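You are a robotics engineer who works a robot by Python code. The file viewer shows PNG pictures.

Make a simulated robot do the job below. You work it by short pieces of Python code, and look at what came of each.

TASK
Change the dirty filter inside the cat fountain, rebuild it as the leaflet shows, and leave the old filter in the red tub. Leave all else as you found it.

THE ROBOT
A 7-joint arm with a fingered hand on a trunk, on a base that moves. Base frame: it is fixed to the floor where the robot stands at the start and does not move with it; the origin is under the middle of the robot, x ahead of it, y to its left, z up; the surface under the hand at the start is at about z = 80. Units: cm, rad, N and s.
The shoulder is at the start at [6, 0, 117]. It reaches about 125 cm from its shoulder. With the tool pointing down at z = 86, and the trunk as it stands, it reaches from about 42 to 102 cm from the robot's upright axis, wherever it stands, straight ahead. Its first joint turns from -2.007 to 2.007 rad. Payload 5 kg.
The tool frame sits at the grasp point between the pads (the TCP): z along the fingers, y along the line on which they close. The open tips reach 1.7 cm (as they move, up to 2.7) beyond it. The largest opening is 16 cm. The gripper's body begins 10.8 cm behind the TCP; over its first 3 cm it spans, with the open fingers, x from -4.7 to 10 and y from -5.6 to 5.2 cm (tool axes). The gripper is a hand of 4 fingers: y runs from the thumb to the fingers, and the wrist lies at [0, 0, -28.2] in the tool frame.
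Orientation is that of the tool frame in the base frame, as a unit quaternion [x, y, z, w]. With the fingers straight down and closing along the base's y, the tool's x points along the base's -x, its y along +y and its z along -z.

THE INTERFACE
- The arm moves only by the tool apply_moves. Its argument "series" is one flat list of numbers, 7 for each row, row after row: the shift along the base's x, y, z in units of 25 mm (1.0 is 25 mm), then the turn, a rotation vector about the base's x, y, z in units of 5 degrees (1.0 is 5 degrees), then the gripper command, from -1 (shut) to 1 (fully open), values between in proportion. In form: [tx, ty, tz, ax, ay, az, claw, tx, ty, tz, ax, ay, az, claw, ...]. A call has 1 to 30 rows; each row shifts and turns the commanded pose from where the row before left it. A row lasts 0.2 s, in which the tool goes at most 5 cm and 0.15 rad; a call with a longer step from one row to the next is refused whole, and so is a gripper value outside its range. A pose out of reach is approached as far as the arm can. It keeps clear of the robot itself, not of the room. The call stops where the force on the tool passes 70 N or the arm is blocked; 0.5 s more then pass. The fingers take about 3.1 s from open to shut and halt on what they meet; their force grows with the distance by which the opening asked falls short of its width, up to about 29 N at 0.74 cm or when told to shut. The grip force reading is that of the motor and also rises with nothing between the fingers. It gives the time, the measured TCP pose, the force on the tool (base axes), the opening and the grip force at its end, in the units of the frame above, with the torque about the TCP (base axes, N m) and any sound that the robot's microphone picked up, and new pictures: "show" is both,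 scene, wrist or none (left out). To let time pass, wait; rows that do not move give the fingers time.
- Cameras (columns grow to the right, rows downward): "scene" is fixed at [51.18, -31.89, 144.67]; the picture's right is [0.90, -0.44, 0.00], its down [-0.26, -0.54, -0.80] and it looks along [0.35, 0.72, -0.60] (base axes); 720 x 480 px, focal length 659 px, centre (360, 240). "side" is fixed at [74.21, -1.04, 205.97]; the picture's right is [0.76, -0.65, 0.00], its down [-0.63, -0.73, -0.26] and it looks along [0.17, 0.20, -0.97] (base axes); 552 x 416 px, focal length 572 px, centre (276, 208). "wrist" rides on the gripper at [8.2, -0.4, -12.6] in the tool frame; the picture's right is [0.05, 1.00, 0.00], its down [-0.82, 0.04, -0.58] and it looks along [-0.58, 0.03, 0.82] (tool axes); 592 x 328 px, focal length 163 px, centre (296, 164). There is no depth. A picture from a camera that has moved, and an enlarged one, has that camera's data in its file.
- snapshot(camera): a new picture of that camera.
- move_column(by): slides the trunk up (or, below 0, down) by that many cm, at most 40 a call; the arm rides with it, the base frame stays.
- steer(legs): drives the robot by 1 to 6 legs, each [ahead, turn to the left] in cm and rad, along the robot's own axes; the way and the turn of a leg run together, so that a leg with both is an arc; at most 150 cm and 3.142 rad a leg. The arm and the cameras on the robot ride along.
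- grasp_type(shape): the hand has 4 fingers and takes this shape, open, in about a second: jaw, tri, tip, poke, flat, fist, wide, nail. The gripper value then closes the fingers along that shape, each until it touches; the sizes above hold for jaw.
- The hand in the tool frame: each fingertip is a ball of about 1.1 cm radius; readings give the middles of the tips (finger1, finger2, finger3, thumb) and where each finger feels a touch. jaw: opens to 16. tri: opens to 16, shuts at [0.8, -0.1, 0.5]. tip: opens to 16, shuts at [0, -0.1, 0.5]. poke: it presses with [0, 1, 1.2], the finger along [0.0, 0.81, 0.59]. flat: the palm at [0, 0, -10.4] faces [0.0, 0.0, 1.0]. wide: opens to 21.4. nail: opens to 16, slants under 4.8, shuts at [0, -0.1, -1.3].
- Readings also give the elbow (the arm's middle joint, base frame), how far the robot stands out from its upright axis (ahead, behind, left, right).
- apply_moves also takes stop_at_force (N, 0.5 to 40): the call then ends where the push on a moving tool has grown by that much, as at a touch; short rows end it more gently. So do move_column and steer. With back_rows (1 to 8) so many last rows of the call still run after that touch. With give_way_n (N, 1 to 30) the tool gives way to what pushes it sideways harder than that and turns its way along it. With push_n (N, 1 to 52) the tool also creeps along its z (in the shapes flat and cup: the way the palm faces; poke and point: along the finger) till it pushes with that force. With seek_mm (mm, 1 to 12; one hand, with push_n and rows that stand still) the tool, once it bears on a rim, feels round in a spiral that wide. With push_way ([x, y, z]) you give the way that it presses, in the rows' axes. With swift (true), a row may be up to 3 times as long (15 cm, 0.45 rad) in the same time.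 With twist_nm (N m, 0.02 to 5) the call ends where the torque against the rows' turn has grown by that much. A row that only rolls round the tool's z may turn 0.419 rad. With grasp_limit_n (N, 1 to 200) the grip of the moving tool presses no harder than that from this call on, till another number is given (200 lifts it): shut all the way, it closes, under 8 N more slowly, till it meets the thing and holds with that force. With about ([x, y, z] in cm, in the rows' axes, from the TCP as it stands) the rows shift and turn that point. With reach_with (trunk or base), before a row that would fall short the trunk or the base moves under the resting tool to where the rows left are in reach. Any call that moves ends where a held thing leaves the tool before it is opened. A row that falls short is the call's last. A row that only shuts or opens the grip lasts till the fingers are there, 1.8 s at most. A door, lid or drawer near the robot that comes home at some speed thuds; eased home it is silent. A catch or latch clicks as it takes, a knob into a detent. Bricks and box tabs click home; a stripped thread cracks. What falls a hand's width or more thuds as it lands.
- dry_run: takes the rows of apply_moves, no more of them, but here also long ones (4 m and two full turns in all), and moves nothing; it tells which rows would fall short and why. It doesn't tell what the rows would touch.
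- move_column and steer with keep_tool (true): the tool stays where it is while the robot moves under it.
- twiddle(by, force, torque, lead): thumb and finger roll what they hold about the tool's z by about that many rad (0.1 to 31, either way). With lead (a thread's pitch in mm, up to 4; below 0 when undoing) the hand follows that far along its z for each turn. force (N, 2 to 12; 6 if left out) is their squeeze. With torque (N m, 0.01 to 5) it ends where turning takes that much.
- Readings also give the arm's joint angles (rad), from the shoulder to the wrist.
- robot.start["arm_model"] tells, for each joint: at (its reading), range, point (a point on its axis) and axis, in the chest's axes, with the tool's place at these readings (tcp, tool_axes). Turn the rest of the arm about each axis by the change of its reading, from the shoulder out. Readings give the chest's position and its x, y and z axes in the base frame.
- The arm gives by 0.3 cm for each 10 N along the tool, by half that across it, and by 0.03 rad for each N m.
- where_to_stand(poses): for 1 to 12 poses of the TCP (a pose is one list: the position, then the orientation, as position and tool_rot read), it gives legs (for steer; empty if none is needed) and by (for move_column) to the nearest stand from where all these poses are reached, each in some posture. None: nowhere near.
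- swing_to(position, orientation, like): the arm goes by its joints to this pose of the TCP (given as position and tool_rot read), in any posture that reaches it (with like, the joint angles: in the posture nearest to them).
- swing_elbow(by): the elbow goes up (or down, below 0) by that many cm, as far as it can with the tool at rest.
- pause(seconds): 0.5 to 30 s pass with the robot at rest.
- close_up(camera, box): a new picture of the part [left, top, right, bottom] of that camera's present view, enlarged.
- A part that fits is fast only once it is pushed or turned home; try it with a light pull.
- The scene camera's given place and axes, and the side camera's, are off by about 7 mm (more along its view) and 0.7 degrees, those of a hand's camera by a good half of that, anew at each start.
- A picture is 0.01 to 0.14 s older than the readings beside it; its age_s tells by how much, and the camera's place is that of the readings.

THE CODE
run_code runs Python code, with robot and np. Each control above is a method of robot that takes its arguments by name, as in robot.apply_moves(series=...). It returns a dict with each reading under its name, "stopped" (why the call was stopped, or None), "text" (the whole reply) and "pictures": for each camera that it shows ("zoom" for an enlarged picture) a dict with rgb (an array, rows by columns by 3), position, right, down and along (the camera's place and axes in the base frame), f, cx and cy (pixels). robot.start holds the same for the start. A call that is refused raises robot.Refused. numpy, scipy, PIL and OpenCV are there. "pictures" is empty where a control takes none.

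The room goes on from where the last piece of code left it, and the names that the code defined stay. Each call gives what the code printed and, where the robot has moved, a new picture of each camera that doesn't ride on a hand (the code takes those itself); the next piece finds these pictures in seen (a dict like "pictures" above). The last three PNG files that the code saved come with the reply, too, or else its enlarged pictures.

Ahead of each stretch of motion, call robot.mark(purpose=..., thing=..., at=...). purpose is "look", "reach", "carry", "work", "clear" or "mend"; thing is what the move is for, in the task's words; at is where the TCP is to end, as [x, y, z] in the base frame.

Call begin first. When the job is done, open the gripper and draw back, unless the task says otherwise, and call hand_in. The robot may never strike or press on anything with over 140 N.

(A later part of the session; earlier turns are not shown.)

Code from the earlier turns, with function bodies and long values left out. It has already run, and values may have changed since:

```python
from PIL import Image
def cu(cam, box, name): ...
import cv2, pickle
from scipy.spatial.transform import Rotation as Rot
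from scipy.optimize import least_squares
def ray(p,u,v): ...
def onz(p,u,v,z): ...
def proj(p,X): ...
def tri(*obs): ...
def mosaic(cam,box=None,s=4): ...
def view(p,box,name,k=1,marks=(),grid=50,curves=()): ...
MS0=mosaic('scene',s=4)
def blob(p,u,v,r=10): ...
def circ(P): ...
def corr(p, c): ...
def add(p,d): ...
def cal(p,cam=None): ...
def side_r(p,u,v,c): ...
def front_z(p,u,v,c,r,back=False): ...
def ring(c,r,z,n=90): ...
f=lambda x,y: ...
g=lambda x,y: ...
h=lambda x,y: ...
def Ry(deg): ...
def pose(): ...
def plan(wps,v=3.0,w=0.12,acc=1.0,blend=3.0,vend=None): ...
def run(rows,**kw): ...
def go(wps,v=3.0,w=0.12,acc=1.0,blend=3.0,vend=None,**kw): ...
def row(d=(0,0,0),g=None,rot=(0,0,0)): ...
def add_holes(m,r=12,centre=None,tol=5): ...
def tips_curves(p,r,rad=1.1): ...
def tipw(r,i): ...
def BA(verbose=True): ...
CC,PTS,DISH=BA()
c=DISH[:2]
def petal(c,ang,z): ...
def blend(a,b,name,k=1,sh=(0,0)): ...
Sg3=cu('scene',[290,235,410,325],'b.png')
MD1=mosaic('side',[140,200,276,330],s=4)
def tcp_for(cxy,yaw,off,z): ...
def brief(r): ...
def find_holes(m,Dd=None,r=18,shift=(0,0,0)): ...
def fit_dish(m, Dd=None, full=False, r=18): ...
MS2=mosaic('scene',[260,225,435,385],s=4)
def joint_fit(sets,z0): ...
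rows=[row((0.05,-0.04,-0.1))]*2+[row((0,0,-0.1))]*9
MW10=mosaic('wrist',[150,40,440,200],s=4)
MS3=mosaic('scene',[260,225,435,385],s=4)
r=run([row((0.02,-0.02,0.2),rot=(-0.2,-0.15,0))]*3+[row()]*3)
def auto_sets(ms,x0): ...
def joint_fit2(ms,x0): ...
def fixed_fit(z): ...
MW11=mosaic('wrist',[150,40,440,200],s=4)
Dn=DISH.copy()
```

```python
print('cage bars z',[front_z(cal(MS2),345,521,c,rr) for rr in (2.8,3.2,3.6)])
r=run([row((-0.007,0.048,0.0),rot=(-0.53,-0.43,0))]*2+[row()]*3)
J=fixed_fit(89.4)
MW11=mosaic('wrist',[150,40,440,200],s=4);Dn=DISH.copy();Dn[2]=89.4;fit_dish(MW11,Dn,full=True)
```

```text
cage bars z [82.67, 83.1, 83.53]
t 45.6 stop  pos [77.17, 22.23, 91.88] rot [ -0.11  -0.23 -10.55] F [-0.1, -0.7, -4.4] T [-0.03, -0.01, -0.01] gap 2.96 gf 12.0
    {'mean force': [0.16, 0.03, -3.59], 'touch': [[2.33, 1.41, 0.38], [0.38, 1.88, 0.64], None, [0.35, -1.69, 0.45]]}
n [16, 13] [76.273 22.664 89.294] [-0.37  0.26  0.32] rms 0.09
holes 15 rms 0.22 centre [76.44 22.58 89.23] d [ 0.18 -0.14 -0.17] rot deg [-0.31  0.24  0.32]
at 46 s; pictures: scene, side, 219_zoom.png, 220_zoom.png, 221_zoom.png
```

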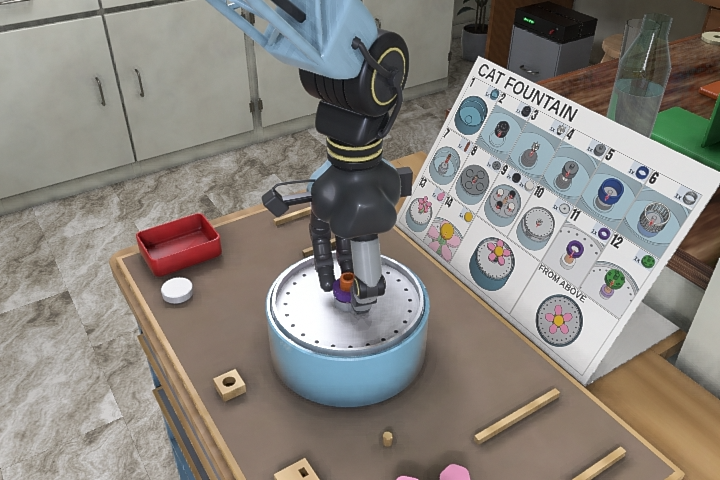

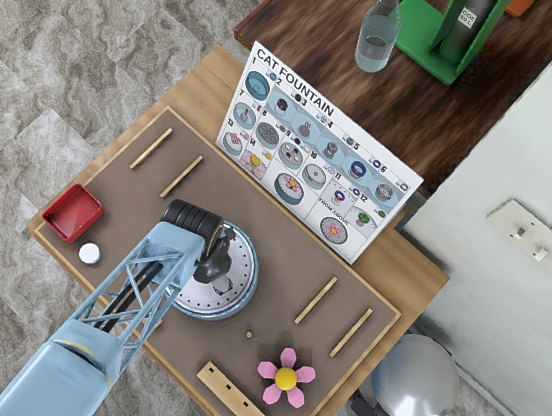

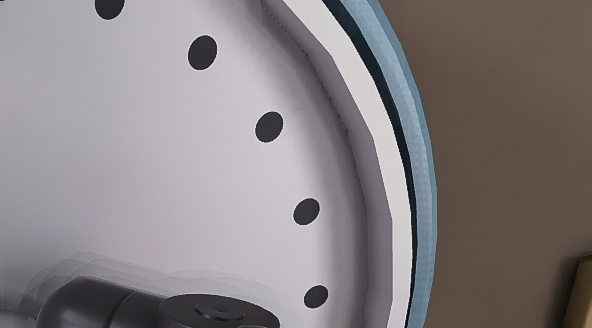

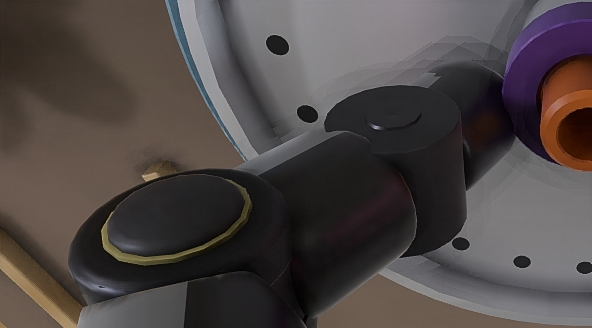

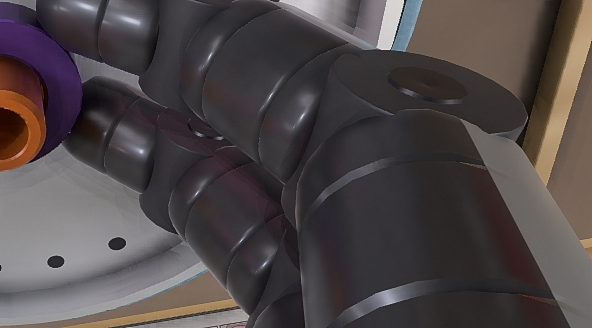

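```python
r=run([row((0.01,0.08,0.0),rot=(0.1,0,0)),row()]+[row((0,0,-0.1))]*14,stop_at_force=14)
J=fixed_fit(89.0)
Sc=cu('scene',[290,235,410,325],'b.png');
```

```text
t 49.1 stop  pos [77.25, 22.37, 90.98] rot [  0.57  -0.46 -10.44] F [-1.7, -0.6, 7.5] T [0.31, -0.12, -0.03] gap 2.96 gf 12.3
    {'touch': [[2.26, 1.4, 0.3], [0.33, 1.88, 0.59], [-2.98, 9.35, 1.17], [0.37, -1.67, 0.39]]}
n [18, 11] [76.304 22.728 88.885] [-0.16  0.07  0.38] rms 0.15
b.png (480, 720, 3) 3516.8 413.3 26.7
at 49 s; pictures: scene, side, b.png
```

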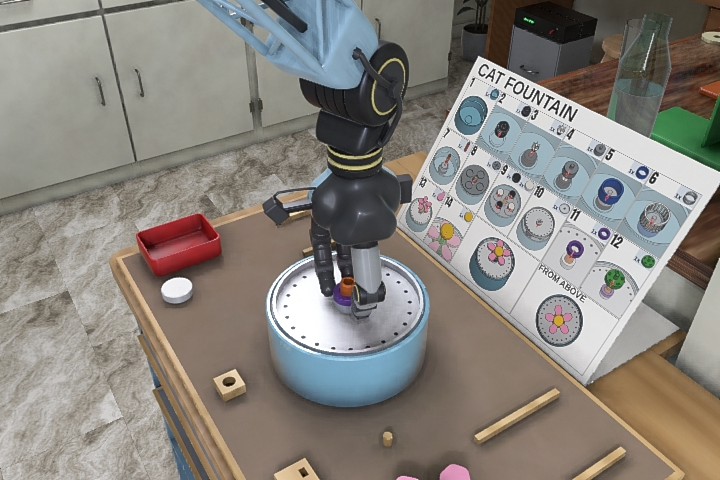

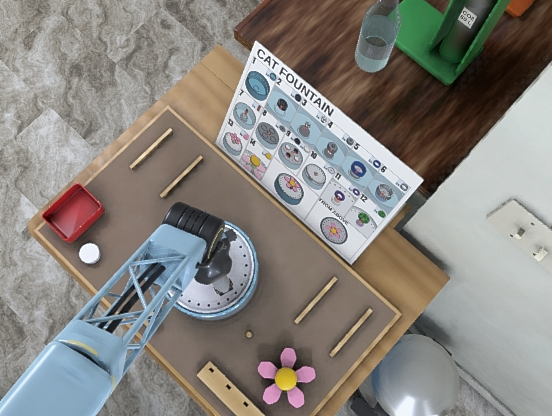

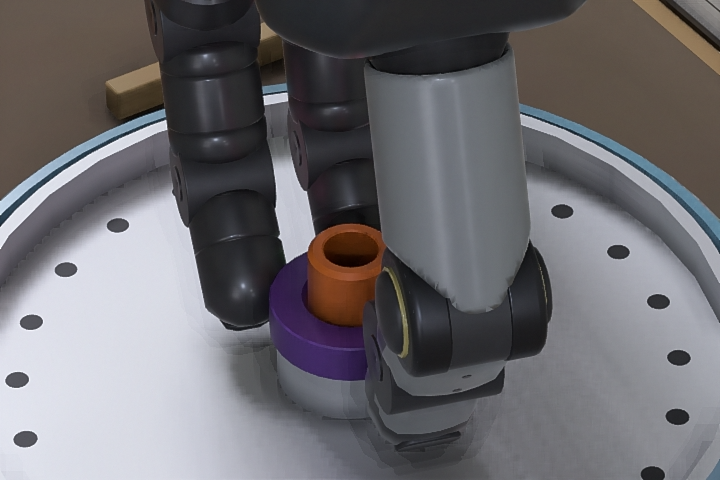

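```python
r=run([row((-0.06,0.02,-0.05)),row((-0.04,0.02,-0.08))]+[row((0,0,-0.08))]*4+[row()]*2,stop_at_force=14)
J=fixed_fit(88.9)
Sc2=cu('scene',[290,235,410,325],'b.png');
blend(Sg3['rgb'],Sc2['rgb'],'a.png',1.5)
```

```text
t 50.9 stop  pos [77.21, 22.28, 90.94] rot [  0.92  -0.8  -10.78] F [-1.3, -2.5, 14.5] T [0.35, -0.12, -0.08] gap 2.98 gf 12.5
    {'mean force': [0.17, -2.71, 14.79], 'touch': [[2.36, 1.43, 0.33], [0.35, 1.91, 0.54], [-2.97, 9.36, 1.33], [0.25, -1.75, 0.37]]}
n [18, 11] [76.307 22.73  88.876] [-0.16  0.06  0.39] rms 0.16
b.png (480, 720, 3) 3516.8 413.3 26.7
at 51 s; pictures: scene, side, b.png, a.png
```

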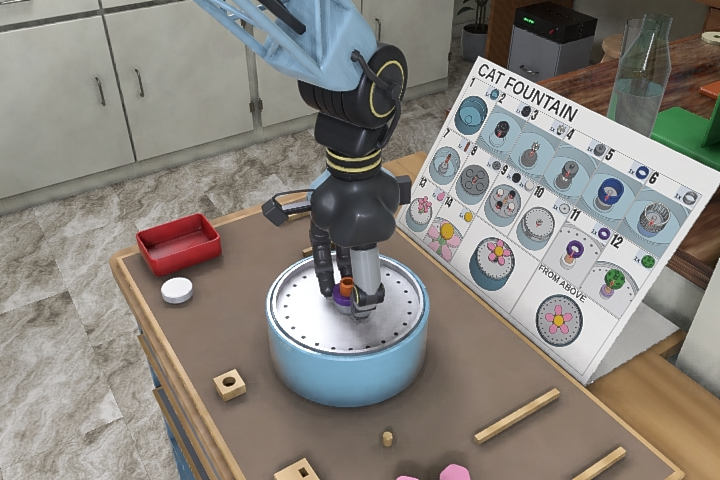

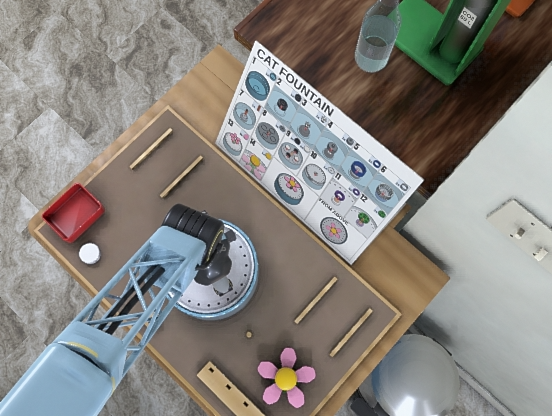

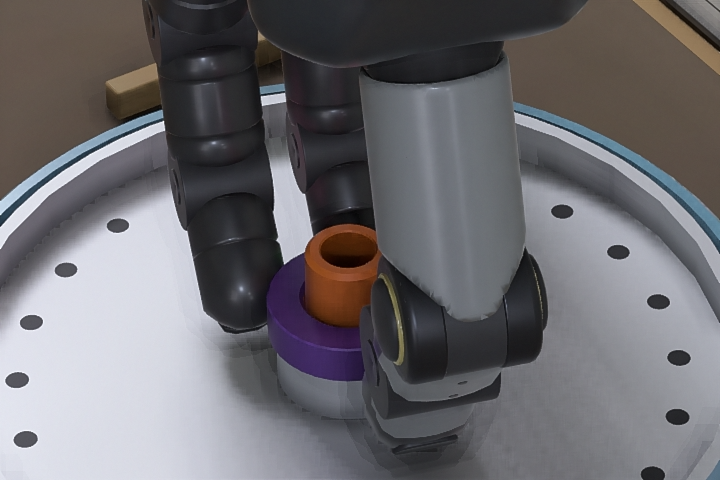

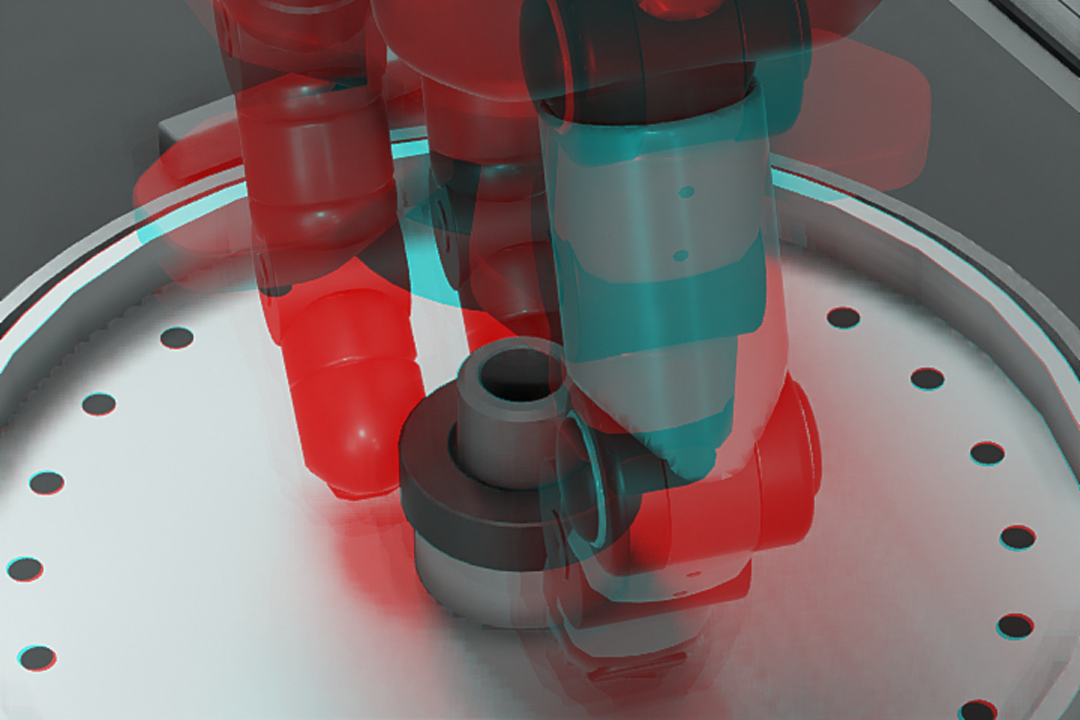

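```python
r=run([row()]*2+[row((0,0,-0.07))]*5+[row()]*2,stop_at_force=13,grasp_limit_n=22)
print(r['fingertips'])
Sc2=cu('scene',[290,235,410,325],'b.png');
blend(Sg3['rgb'],Sc2['rgb'],'a.png',1.5)
```

```text
t 52.9 stop  pos [77.13, 22.46, 90.79] rot [  0.92  -0.69 -10.78] F [0.4, -2.8, 19.3] T [0.34, 0.0, -0.06] gap 2.92 gf 22.6
    {'mean force': [0.0, -2.3, 19.45], 'touch': [[2.31, 1.42, 0.31], [0.28, 1.89, 0.58], [-2.87, 9.46, 1.17], [0.23, -1.59, 0.33]]}
[[2.94, 1.78, 0.29], [-0.12, 2.56, 0.63], [-3.01, 9.64, 0.43], [0.0, -2.5, 0.29]]
b.png (480, 720, 3) 3516.8 413.3 26.7
at 53 s; pictures: scene, side, b.png, a.png
```

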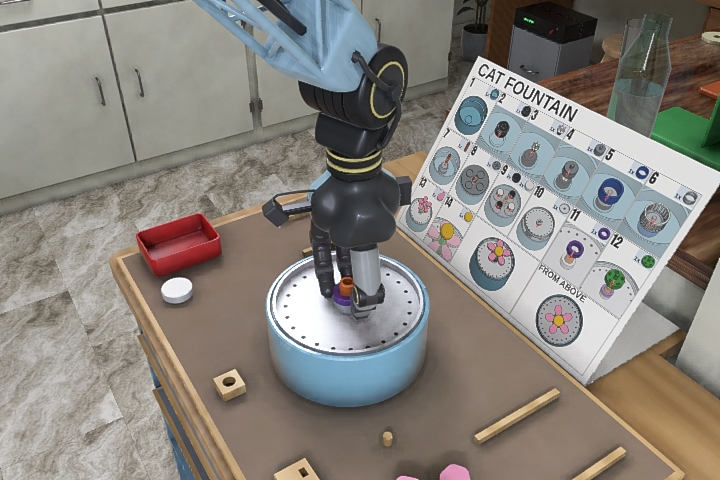

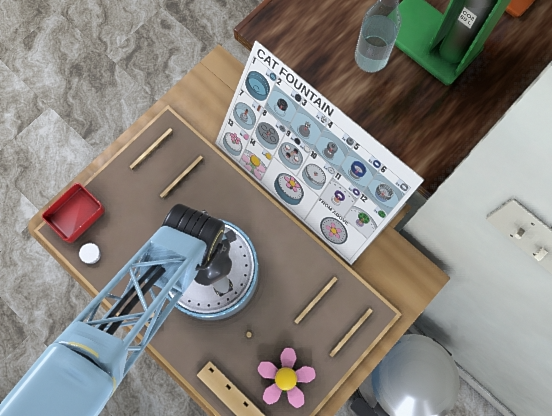

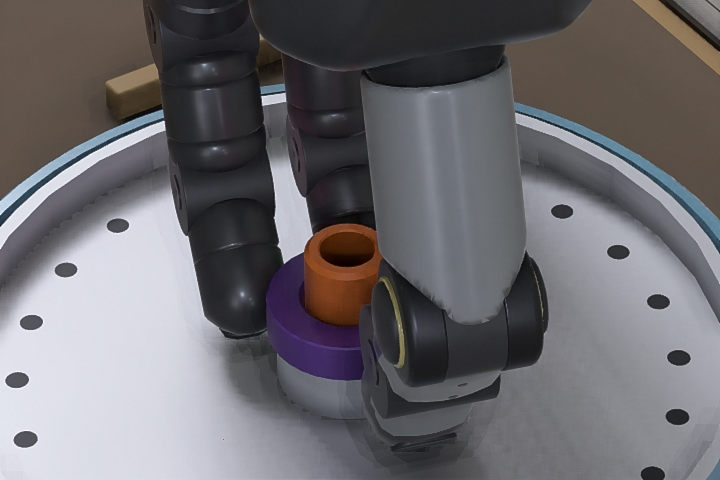

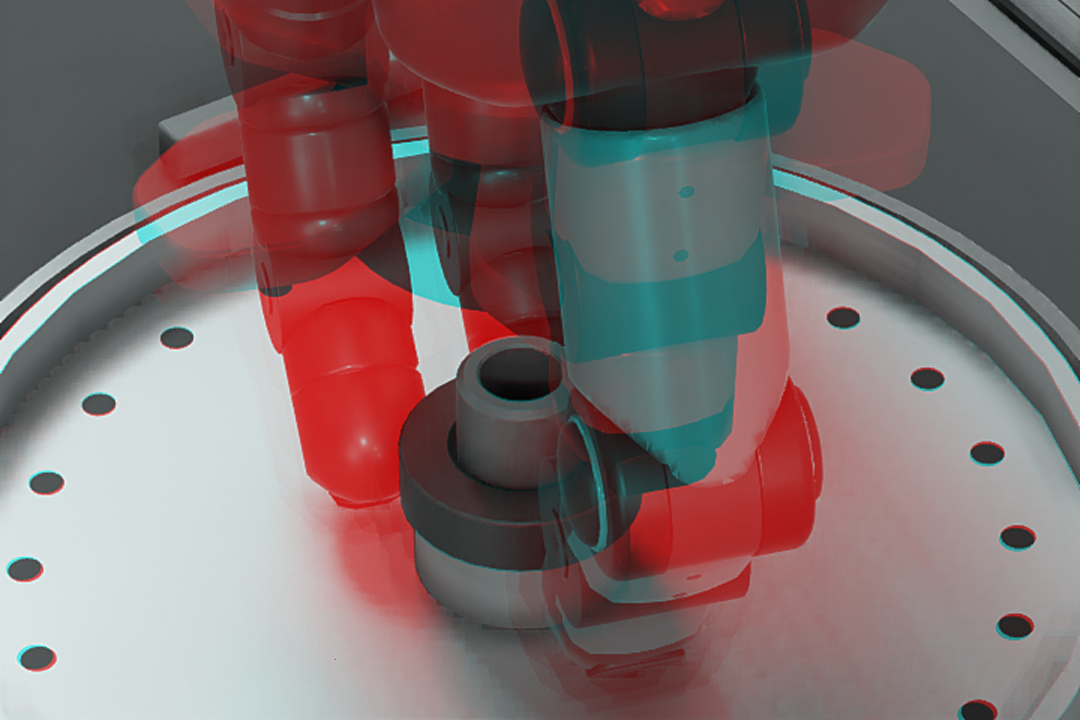

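```python
def zoomrgb(cam,box): return robot.close_up(camera=cam,box=box)['pictures']['zoom']['rgb']
def track(ref,img,box):
    x0,y0,x1,y1=box;g=lambda a:cv2.cvtColor(a,cv2.COLOR_RGB2GRAY).astype(np.float32)
    m=cv2.matchTemplate(g(img),g(ref)[y0:y1,x0:x1],cv2.TM_CCOEFF_NORMED)
    m[:, :max(0,x0-15)]=-1;m[:,x0+16:]=-1;m[:max(0,y0-70)]=-1;m[y0+16:]=-1
    j,i=np.unravel_index(m.argmax(),m.shape)
    sub=lambda a,b,c_:0.5*(a-c_)/(a-2*b+c_) if (a-2*b+c_)!=0 else 0
    return round((i+sub(*m[j,i-1:i+2])-x0)/46,2),round(-(j+sub(*m[j-1:j+2,i])-y0)/36,2),round(float(m.max()),2)
SB=[290,235,410,325]
def status():
    im=zoomrgb('scene',SB);a=track(Sg3['rgb'],im,(318,230,362,280));b=track(Sg3['rgb'],im,(290,335,352,376));d=track(Sg3['rgb'],im,(10,310,55,335))
    print('      tube',a,'ring',b,'dish',d);return a,b,d,im
status()
robot.mark(purpose='work',thing='purple ring',at=[77.13,22.46,91.9])
r=run([row((0,0,0.2),rot=(0,0.05,0))]*3+[row()]*3);a,b,d,im=status()
for i in range(10):
    r=run([row((0,0,0.09)),row(),row()]);a,b,d,im=status()
    if r.get('heard') or a[1]>0.15 or r['mean force'][2]<-9: break
Image.fromarray(im).save('a.png')
```

```text
tube (np.float64(0.02), np.float64(0.02), 0.94) ring (np.float64(0.0), np.float64(0.03), 0.86) dish (np.float64(0.02), np.float64(-0.03), 0.99)
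t 54.2 stop  pos [77.13, 22.37, 90.87] rot [  0.57  -0.57 -10.67] F [2.2, -0.5, 9.0] T [0.26, -0.05, -0.03] gap 2.89 gf 22.0
    {'mean force': [1.58, -1.09, 8.7], 'touch': [[2.24, 1.37, 0.43], [0.26, 1.86, 0.53], [-2.82, 9.55, 1.22], [0.32, -1.56, 0.35]]}
      tube (np.float64(-0.02), np.float64(0.06), 0.94) ring (np.float64(-0.07), np.float64(0.08), 0.85) dish (np.float64(0.02), np.float64(-0.03), 0.99)
t 55.0 stop  pos [77.12, 22.38, 90.89] rot [  0.57  -0.57 -10.67] F [0.3, -1.8, 6.9] T [0.21, -0.08, -0.08] gap 2.89 gf 22.1
    {'mean force': [0.94, -0.72, 8.52], 'touch': [[2.31, 1.34, 0.45], [0.29, 1.97, 0.68], [-2.9, 9.51, 1.3], [0.22, -1.63, 0.27]]}
      tube (np.float64(-0.04), np.float64(0.08), 0.93) ring (np.float64(-0.06), np.float64(0.09), 0.86) dish (np.float64(0.01), np.float64(-0.03), 0.98)
t 55.8 stop  pos [77.13, 22.36, 90.89] rot [  0.57  -0.57 -10.55] F [0.9, 0.0, 7.0] T [0.23, -0.04, -0.06] gap 2.89 gf 21.6
    {'mean force': [0.39, 0.2, 7.01], 'touch': [[2.35, 1.32, 0.41], [0.36, 1.88, 0.56], [-2.93, 9.56, 1.31], [0.36, -1.61, 0.27]]}
      tube (np.float64(-0.02), np.float64(0.05), 0.93) ring (np.float64(-0.03), np.float64(0.05), 0.86) dish (np.float64(0.01), np.float64(-0.03), 0.98)
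t 56.5 stop  pos [77.13, 22.36, 90.91] rot [  0.57  -0.46 -10.67] F [0.6, 0.2, 4.5] T [0.21, -0.03, -0.03] gap 2.87 gf 22.0
    {'mean force': [0.88, 0.14, 4.88], 'touch': [[2.28, 1.31, 0.37], [0.24, 1.97, 0.58], [-3.04, 9.52, 1.27], [0.32, -1.62, 0.35]]}
      tube (np.float64(-0.02), np.float64(0.06), 0.93) ring (np.float64(-0.07), np.float64(0.08), 0.86) dish (np.float64(0.0), np.float64(-0.02), 0.99)
t 57.3 stop  pos [77.01, 22.48, 90.94] rot [  0.46  -0.46 -10.67] F [0.9, -0.2, 2.7] T [0.18, -0.06, -0.1] gap 2.86 gf 21.9
    {'mean force': [0.94, -0.18, 3.12], 'touch': [[2.3, 1.52, 0.43], [0.34, 2.01, 0.57], [-3.03, 9.55, 1.27], [0.28, -1.59, 0.31]]}
      tube (np.float64(-0.06), np.float64(0.08), 0.93) ring (np.float64(-0.07), np.float64(0.09), 0.85) dish (np.float64(-0.01), np.float64(-0.0), 0.98)
t 58.0 stop  pos [77.01, 22.48, 90.94] rot [  0.46  -0.46 -10.67] F [0.8, 0.9, 3.8] T [0.2, -0.06, -0.07] gap 2.86 gf 21.8
    {'mean force': [0.74, 0.77, 2.65], 'touch': [[2.3, 1.54, 0.42], [0.23, 2.02, 0.59], [-2.98, 9.48, 1.3], [0.31, -1.57, 0.29]]}
      tube (np.float64(-0.06), np.float64(0.08), 0.93) ring (np.float64(-0.08), np.float64(0.08), 0.85) dish (np.float64(-0.01), np.float64(-0.01), 0.98)
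t 58.7 stop  pos [77.14, 22.51, 91.03] rot [  0.46  -0.46 -10.78] F [1.0, -0.6, 2.3] T [0.07, -0.04, -0.01] gap 2.86 gf 22.0
    {'mean force': [1.11, 0.13, 2.99], 'touch': [[2.23, 1.52, 0.36], [0.29, 1.98, 0.53], [-3.0, 9.52, 1.29], [0.28, -1.61, 0.36]]}
      tube (np.float64(-0.15), np.float64(0.19), 0.92) ring (np.float64(-0.16), np.float64(0.19), 0.85) dish (np.float64(-0.04), np.float64(-0.01), 0.97)
at 59 s; pictures: scene, side, a.png
```

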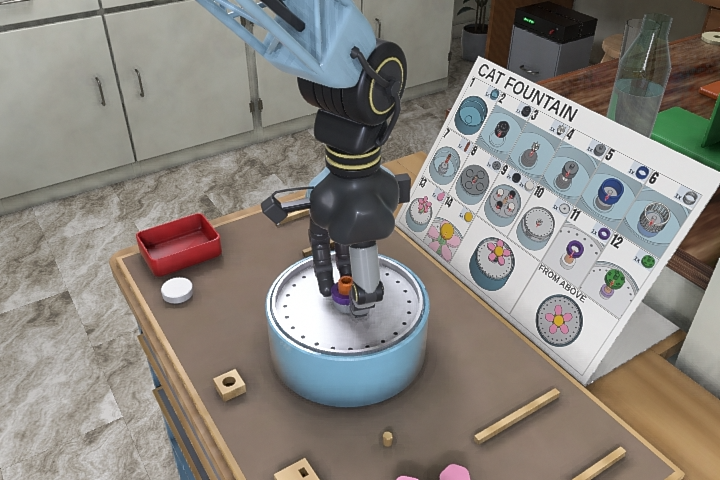

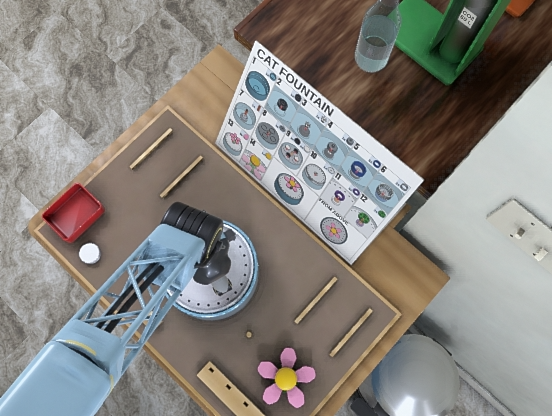

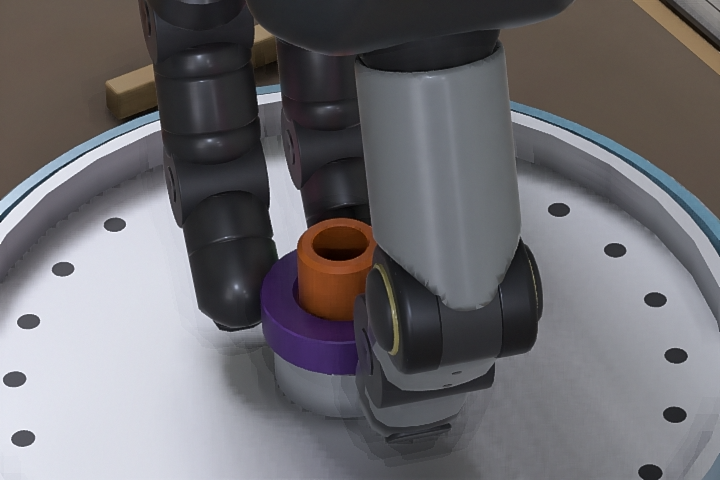

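```python
def status():
    im=zoomrgb('scene',SB);a=track(Sg3['rgb'],im,(318,230,362,280));b=track(Sg3['rgb'],im,(290,335,352,376));d=track(Sg3['rgb'],im,(10,310,55,335))
    print('      tube',np.array(a),'ring',np.array(b),'dish',np.array(d));return a,b,d,im
for i in range(7):
    r=run([row((0.02,-0.09,0.1) if i<2 else (0,0,0.1)),row(),row()]);a,b,d,im=status()
    if r.get('heard') or a[1]>0.32 or r['mean force'][2]<-9: break
Image.fromarray(im).save('a.png')
```

```text
t 59.6 stop  pos [77.12, 22.46, 91.06] rot [  0.46  -0.46 -10.67] F [0.8, 1.2, 0.9] T [0.09, -0.02, -0.04] gap 2.86 gf 22.0
    {'mean force': [0.95, 0.48, 1.14], 'touch': [[2.29, 1.5, 0.4], [0.28, 2.03, 0.66], [-3.04, 9.45, 1.37], [0.32, -1.64, 0.32]]}
      tube [-0.15  0.16  0.92] ring [-0.17  0.17  0.86] dish [-0.06 -0.03  0.99]
t 60.3 stop  pos [77.08, 22.2, 91.17] rot [  0.34  -0.34 -10.55] F [0.3, 2.7, -1.1] T [0.12, -0.03, 0.04] gap 2.87 gf 21.9
    {'mean force': [-0.19, 2.08, -0.61], 'touch': [[2.25, 1.46, 0.41], [0.34, 2.02, 0.6], None, [0.39, -1.59, 0.3]]}
      tube [-0.03  0.15  0.93] ring [-0.07  0.16  0.86] dish [-0.05 -0.06  0.98]
t 61.0 stop  pos [77.11, 22.2, 91.26] rot [  0.34  -0.34 -10.55] F [0.1, 1.4, -0.4] T [0.11, -0.02, 0.0] gap 2.87 gf 21.3
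    {'mean force': [0.07, 2.08, -0.45], 'touch': [[2.27, 1.41, 0.42], [0.32, 1.98, 0.57], None, [0.3, -1.62, 0.33]]}
      tube [-0.02  0.16  0.95] ring [-0.07  0.17  0.83] dish [-0.05 -0.09  0.98]
t 61.7 stop  pos [76.97, 22.16, 91.2] rot [  0.34  -0.34 -10.55] F [-0.3, 2.0, 0.5] T [0.11, 0.01, 0.0] gap 2.86 gf 22.1
    {'mean force': [0.36, 1.67, -0.37], 'touch': [[2.29, 1.45, 0.4], [0.31, 2.13, 0.61], None, [0.28, -1.64, 0.32]]}
      tube [-0.01  0.26  0.93] ring [0.04 0.08 0.73] dish [-0.05 -0.09  0.98]
t 62.4 stop  pos [77.16, 22.32, 91.36] rot [  0.23  -0.23 -10.67] F [0.7, 0.8, -3.7] T [0.09, -0.06, -0.03] gap 2.86 gf 21.6
    {'mean force': [0.15, 0.63, -2.9], 'touch': [[2.34, 1.37, 0.39], [0.3, 1.88, 0.67], None, [0.35, -1.63, 0.28]]}
      tube [0.   0.32 0.93] ring [0.05 0.09 0.73] dish [-0.05 -0.09  0.98]
t 63.2 stop  pos [77.17, 22.33, 91.4] rot [  0.    -0.11 -10.67] F [-0.3, 0.7, -1.5] T [0.05, 0.0, -0.04] gap 2.86 gf 22.6
    {'mean force': [0.57, 1.12, -3.65], 'touch': [[2.32, 1.39, 0.45], [0.41, 1.84, 0.58], None, [0.27, -1.6, 0.3]]}
      tube [0.02 0.34 0.93] ring [0.04 0.11 0.73] dish [-0.05 -0.09  0.98]
at 63 s; pictures: scene, side, a.png
```

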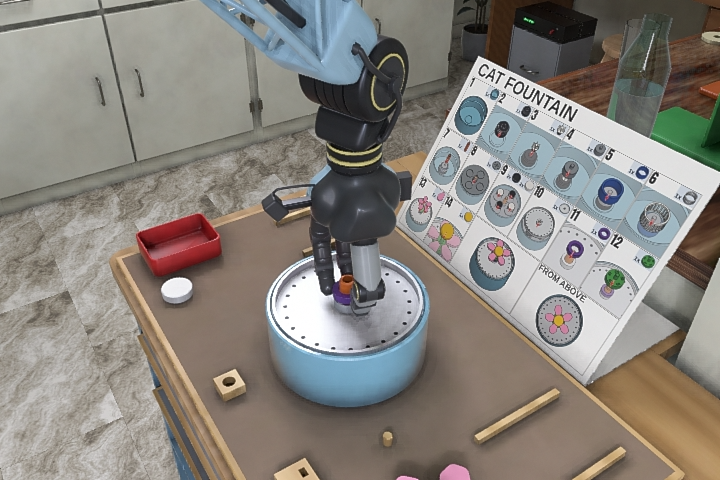

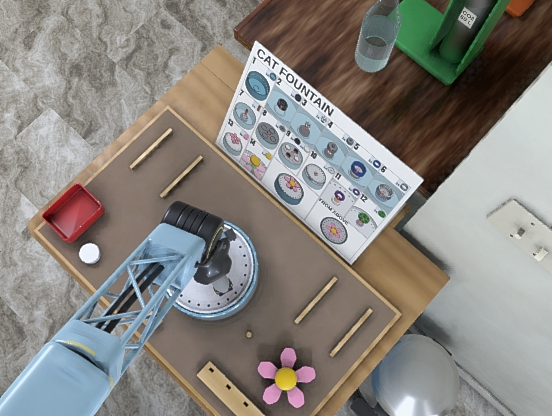

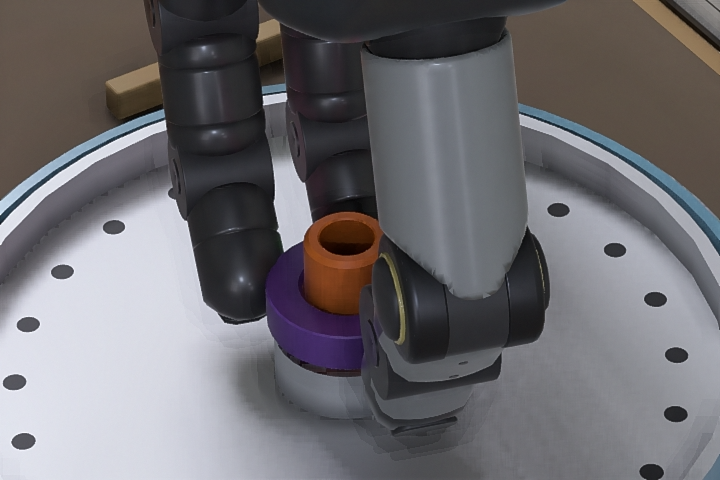

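```python
for i in range(2):
    r=run([row((0,0,0.12)),row(),row(),row()]);a,b,d,im=status()
    if r.get('heard'): break
J=fixed_fit(88.95)
Image.fromarray(im).save('a.png')
cu('scene',[515,125,560,175],'b.png');cu('scene',[480,105,525,160],'c.png');
```

```text
t 64.2 stop  pos [77.11, 22.39, 91.47] rot [  0.    -0.23 -10.67] F [0.9, 1.5, -4.6] T [0.05, -0.08, -0.02] gap 2.87 gf 21.7
    {'mean force': [0.88, 1.39, -4.38], 'touch': [[2.28, 1.37, 0.39], [0.29, 2.03, 0.63], None, [0.38, -1.61, 0.31]]}
      tube [-0.06  0.41  0.93] ring [0.   0.17 0.76] dish [-0.08 -0.08  0.99]
t 65.1 stop  pos [77.03, 22.13, 91.71] rot [ -0.11  -0.23 -10.67] F [0.7, -0.2, -3.0] T [0.03, -0.1, -0.02] gap 2.86 gf 21.8
    {'mean force': [0.13, 0.66, -3.81], 'touch': [[2.19, 1.48, 0.37], [0.37, 1.92, 0.65], None, [0.24, -1.58, 0.4]]}
      tube [-0.02  0.56  0.92] ring [-0.01  0.3   0.71] dish [-0.07 -0.02  0.99]
n [16, 12] [76.189 22.633 89.168] [-1.36 -0.08  0.7 ] rms 0.09
b.png (480, 720, 3) 6330.2 -1344.0 1104.0
c.png (480, 720, 3) 5754.7 -883.6 1178.2
at 65 s; pictures: scene, side, a.png, b.png, c.png
```

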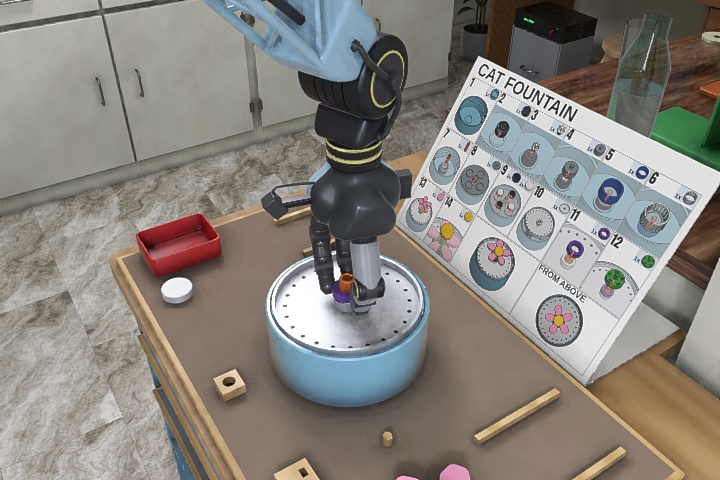

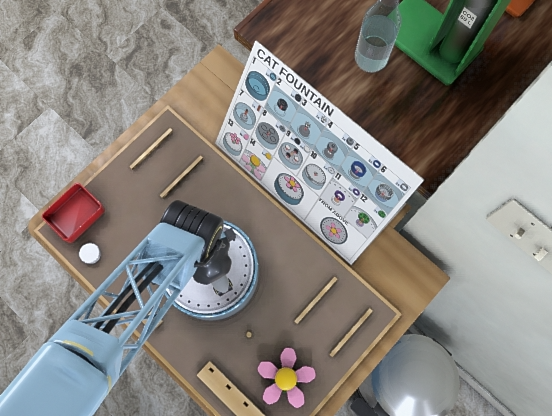

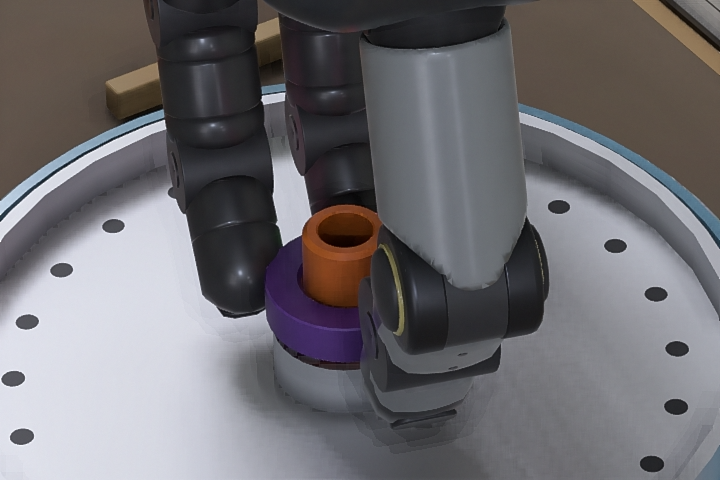

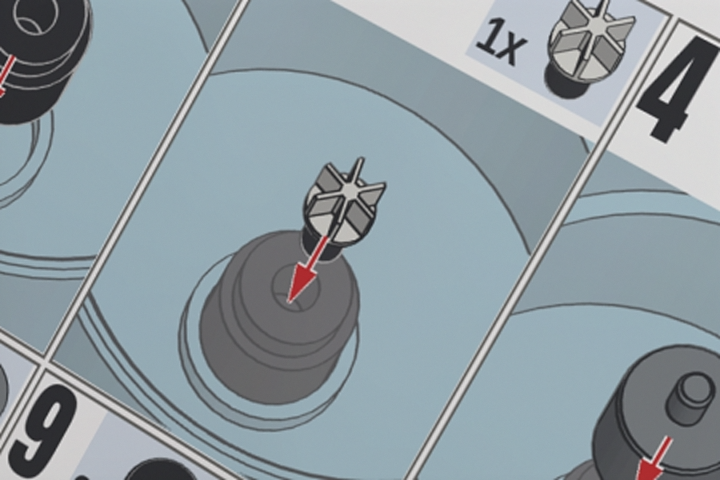

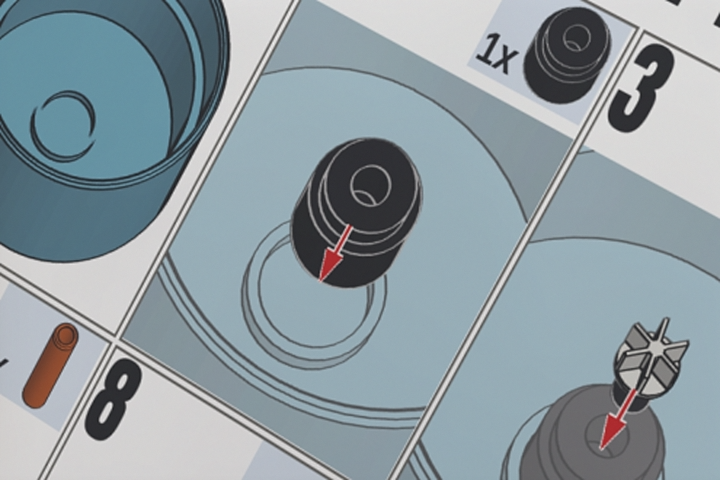

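```python
robot.mark(purpose='mend',thing='tube, tray and dish back into the fountain',at=[77.1,22.3,91.0])
r=run([row((0.025,0.05,0.0),rot=(0.55,0.05,0))]*2+[row()]*2);a,b,d,im=status()
J=fixed_fit(89.15)
Image.fromarray(im).save('a.png')
```

```text
t 66.0 stop  pos [77.23, 22.31, 91.58] rot [  1.03  -0.34 -10.44] F [-0.1, -0.8, -4.1] T [-0.02, -0.01, -0.01] gap 2.86 gf 22.0
    {'mean force': [0.42, 0.36, -3.27], 'touch': [[2.25, 1.39, 0.46], [0.25, 1.83, 0.64], None, [0.23, -1.61, 0.37]]}
      tube [0.09 0.69 0.93] ring [0.12 0.42 0.76] dish [-0.02  0.2   0.99]
n [16, 11] [76.299 22.724 89.213] [-0.74  0.42  0.8 ] rms 0.07
at 66 s; pictures: scene, side, a.png
```

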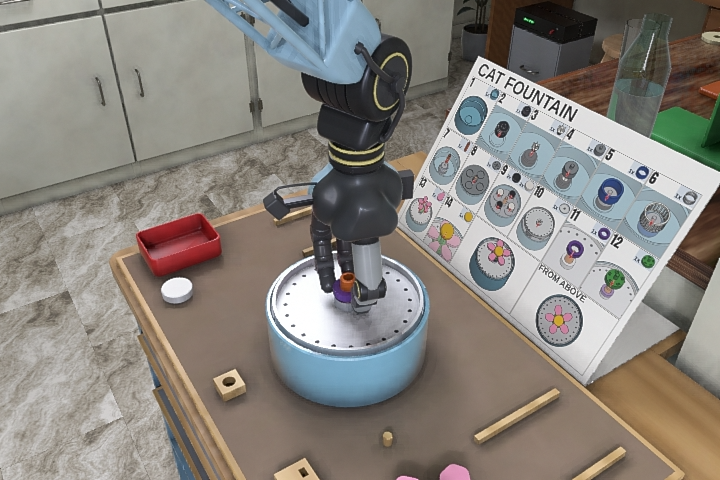

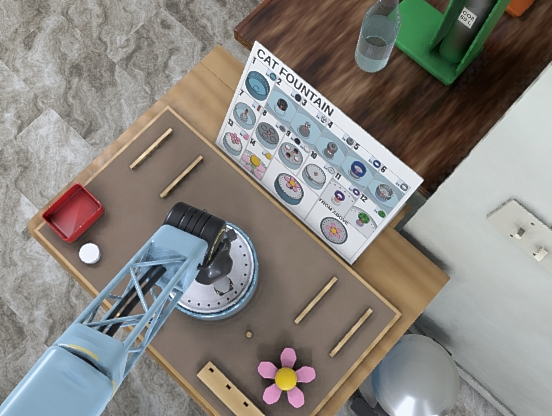

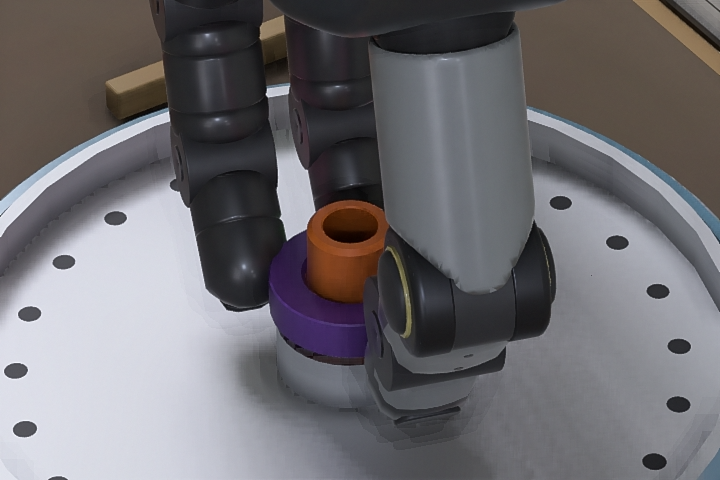

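```python
r=run([row((-0.04,0.05,0.0),rot=(0.25,-0.1,0)),row()]+[row((0,0,-0.12))]*9+[row()]*2,stop_at_force=9);a,b,d,im=status()
J=fixed_fit(88.9)
Image.fromarray(im).save('a.png')
```

```text
t 68.3 stop stopped in row 9: the force on the tool changed by as much as was aske pos [77.07, 22.22, 91.51] rot [  1.15  -0.23 -10.44] F [0.0, -0.6, -1.4] T [0.0, 0.0, 0.02] gap 2.88 gf 22.5
    {'touch': [[2.27, 1.43, 0.46], [0.31, 1.87, 0.68], None, [0.31, -1.66, 0.44]]}
      tube [0.04 0.51 0.92] ring [0.02 0.28 0.75] dish [-0.09  0.13  0.97]
n [17, 11] [76.212 22.73  89.089] [-0.06  0.51  0.81] rms 0.14
at 68 s; pictures: scene, side, a.png
```

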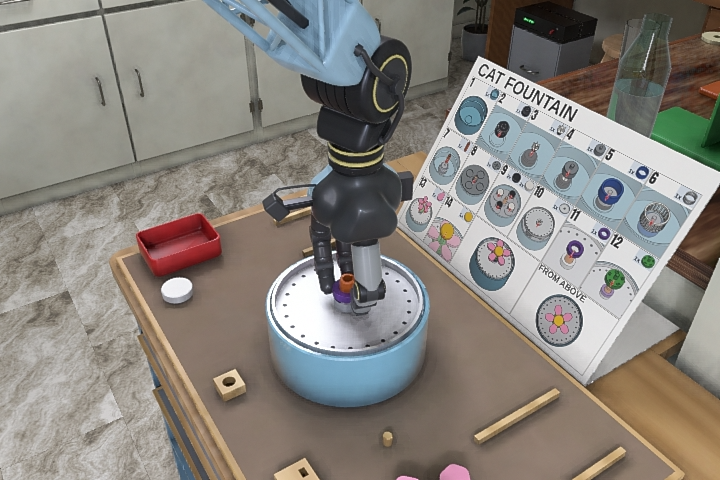

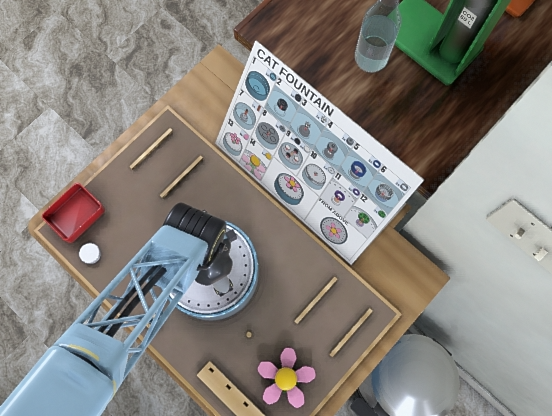

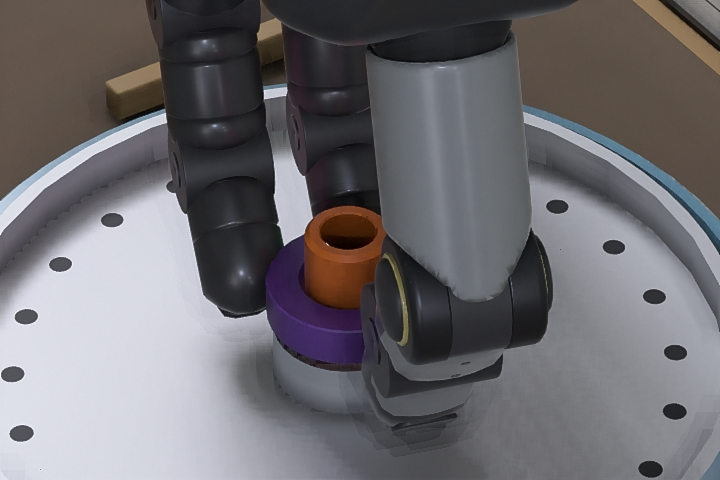

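```python
r=run([row()]*6,push_n=10,seek_mm=2.5);print(r['text'][:900]);a,b,d,im=status()
J=fixed_fit(88.9)
Image.fromarray(im).save('a.png')
```

```text
t 86.0 stop  pos [77.22, 22.75, 91.33] rot [  1.84   0.69 -10.44] F [0.4, -3.7, -1.3] T [-0.01, -0.03, 0.07] gap 2.01 gf 21.8
    {'mean force': [0.49, -0.19, 1.17], 'touch': [[2.64, 1.21, 0.34], [0.18, 1.8, 0.62], None, [0.27, -1.5, 0.37]], 'the tool went since the first touch': [0.14, 0.32, 0.19]}
t: 86.0
position: [77.22, 22.75, 91.33]
tool_rot: [0.091, 0.996, 0.016, -0.006]
wrist_force: [0.4, -3.7, -1.3]
mean force: [0.49, -0.19, 1.17]
torque: [-0.01, -0.03, 0.07]
finger_gap: 2.01
grasp_force: 21.8
shape: tri
fingertips: [[3.0, 1.53, 0.35], [0.06, 2.22, 0.52], [-3.03, 9.48, 0.39], [0.04, -2.08, 0.34]]
touch: [[2.64, 1.21, 0.34], [0.18, 1.8, 0.62], -, [0.27, -1.5, 0.37]]
joint angles: [-0.124, 0.817, 0.257, 1.546, -0.213, 0.805, -0.937]
elbow: [44.57, 5.92, 148.09]
joints allow a turn about the tool's z of: [4.712, -2.618]
the tool went since the first touch: [0.14, 0.32, 0.19]
trunk travel left (down, up): [-52.5, 46.5]
robot x, y, heading: [0.31, -0.13, 0.002]
stands out: [84.3, 31.0, 35.0, 35.0]
chest position: [0.0, -0.02, 116.96]
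chest axes: [[1.0, 0.0, -0.0001], [0.0, 1.0, 0.0], [0.0001, 0.0, 1.0]]
      tube [-0.21  0.58  0.92] ring [-0.07  0.27  0.72] dish [-0.14  0.05  0.99]
n [17, 11] [76.238 22.974 88.879] [-0.15  0.03  1.  ] rms 0.15
at 86 s; pictures: scene, side, a.png
```

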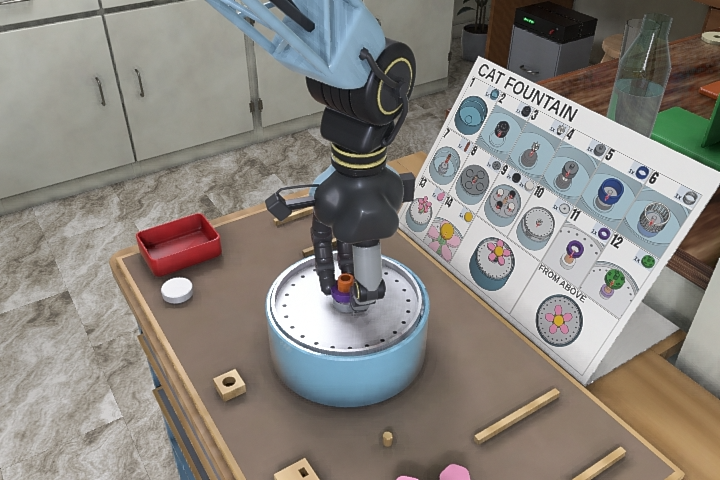

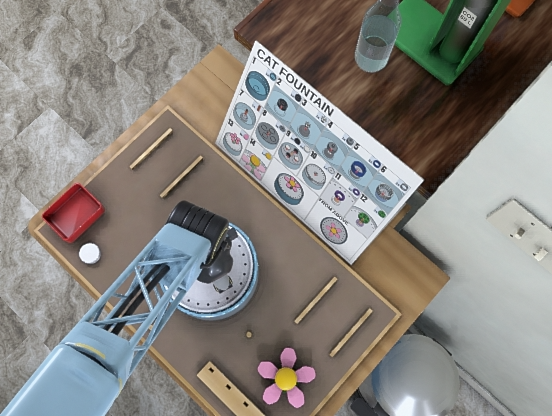

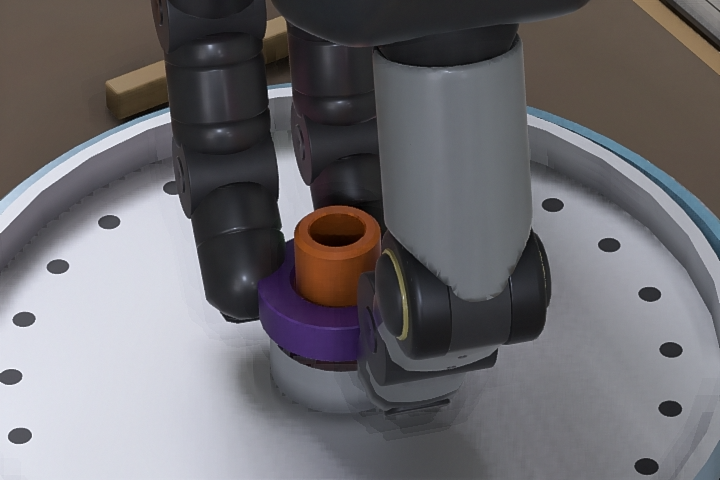

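```python
MS4=mosaic('scene',[260,225,435,420],s=4)
ref=MS0['rgb'][MS4['y0']*4:MS4['y0']*4+MS4['rgb'].shape[0],MS4['x0']*4:MS4['x0']*4+MS4['rgb'].shape[1]]
blend(ref[:760],MS4['rgb'][:760],'a.png',1.4)
MW12=mosaic('wrist',[150,40,440,200],s=4);fit_dish(MW12,full=True)
view(MW12,[300,200,900,600],'b.png',k=2)
cu('scene',[318,268,378,318],'c.png');
```

```text
holes 8 rms 0.04 centre [76.46 23.11 88.77] d [ 0.19  0.39 -0.12] rot deg [ 0.04 -0.02  0.96]
c.png (480, 720, 3) 6330.2 475.2 -268.8
at 86 s; pictures: a.png, b.png, c.png
```

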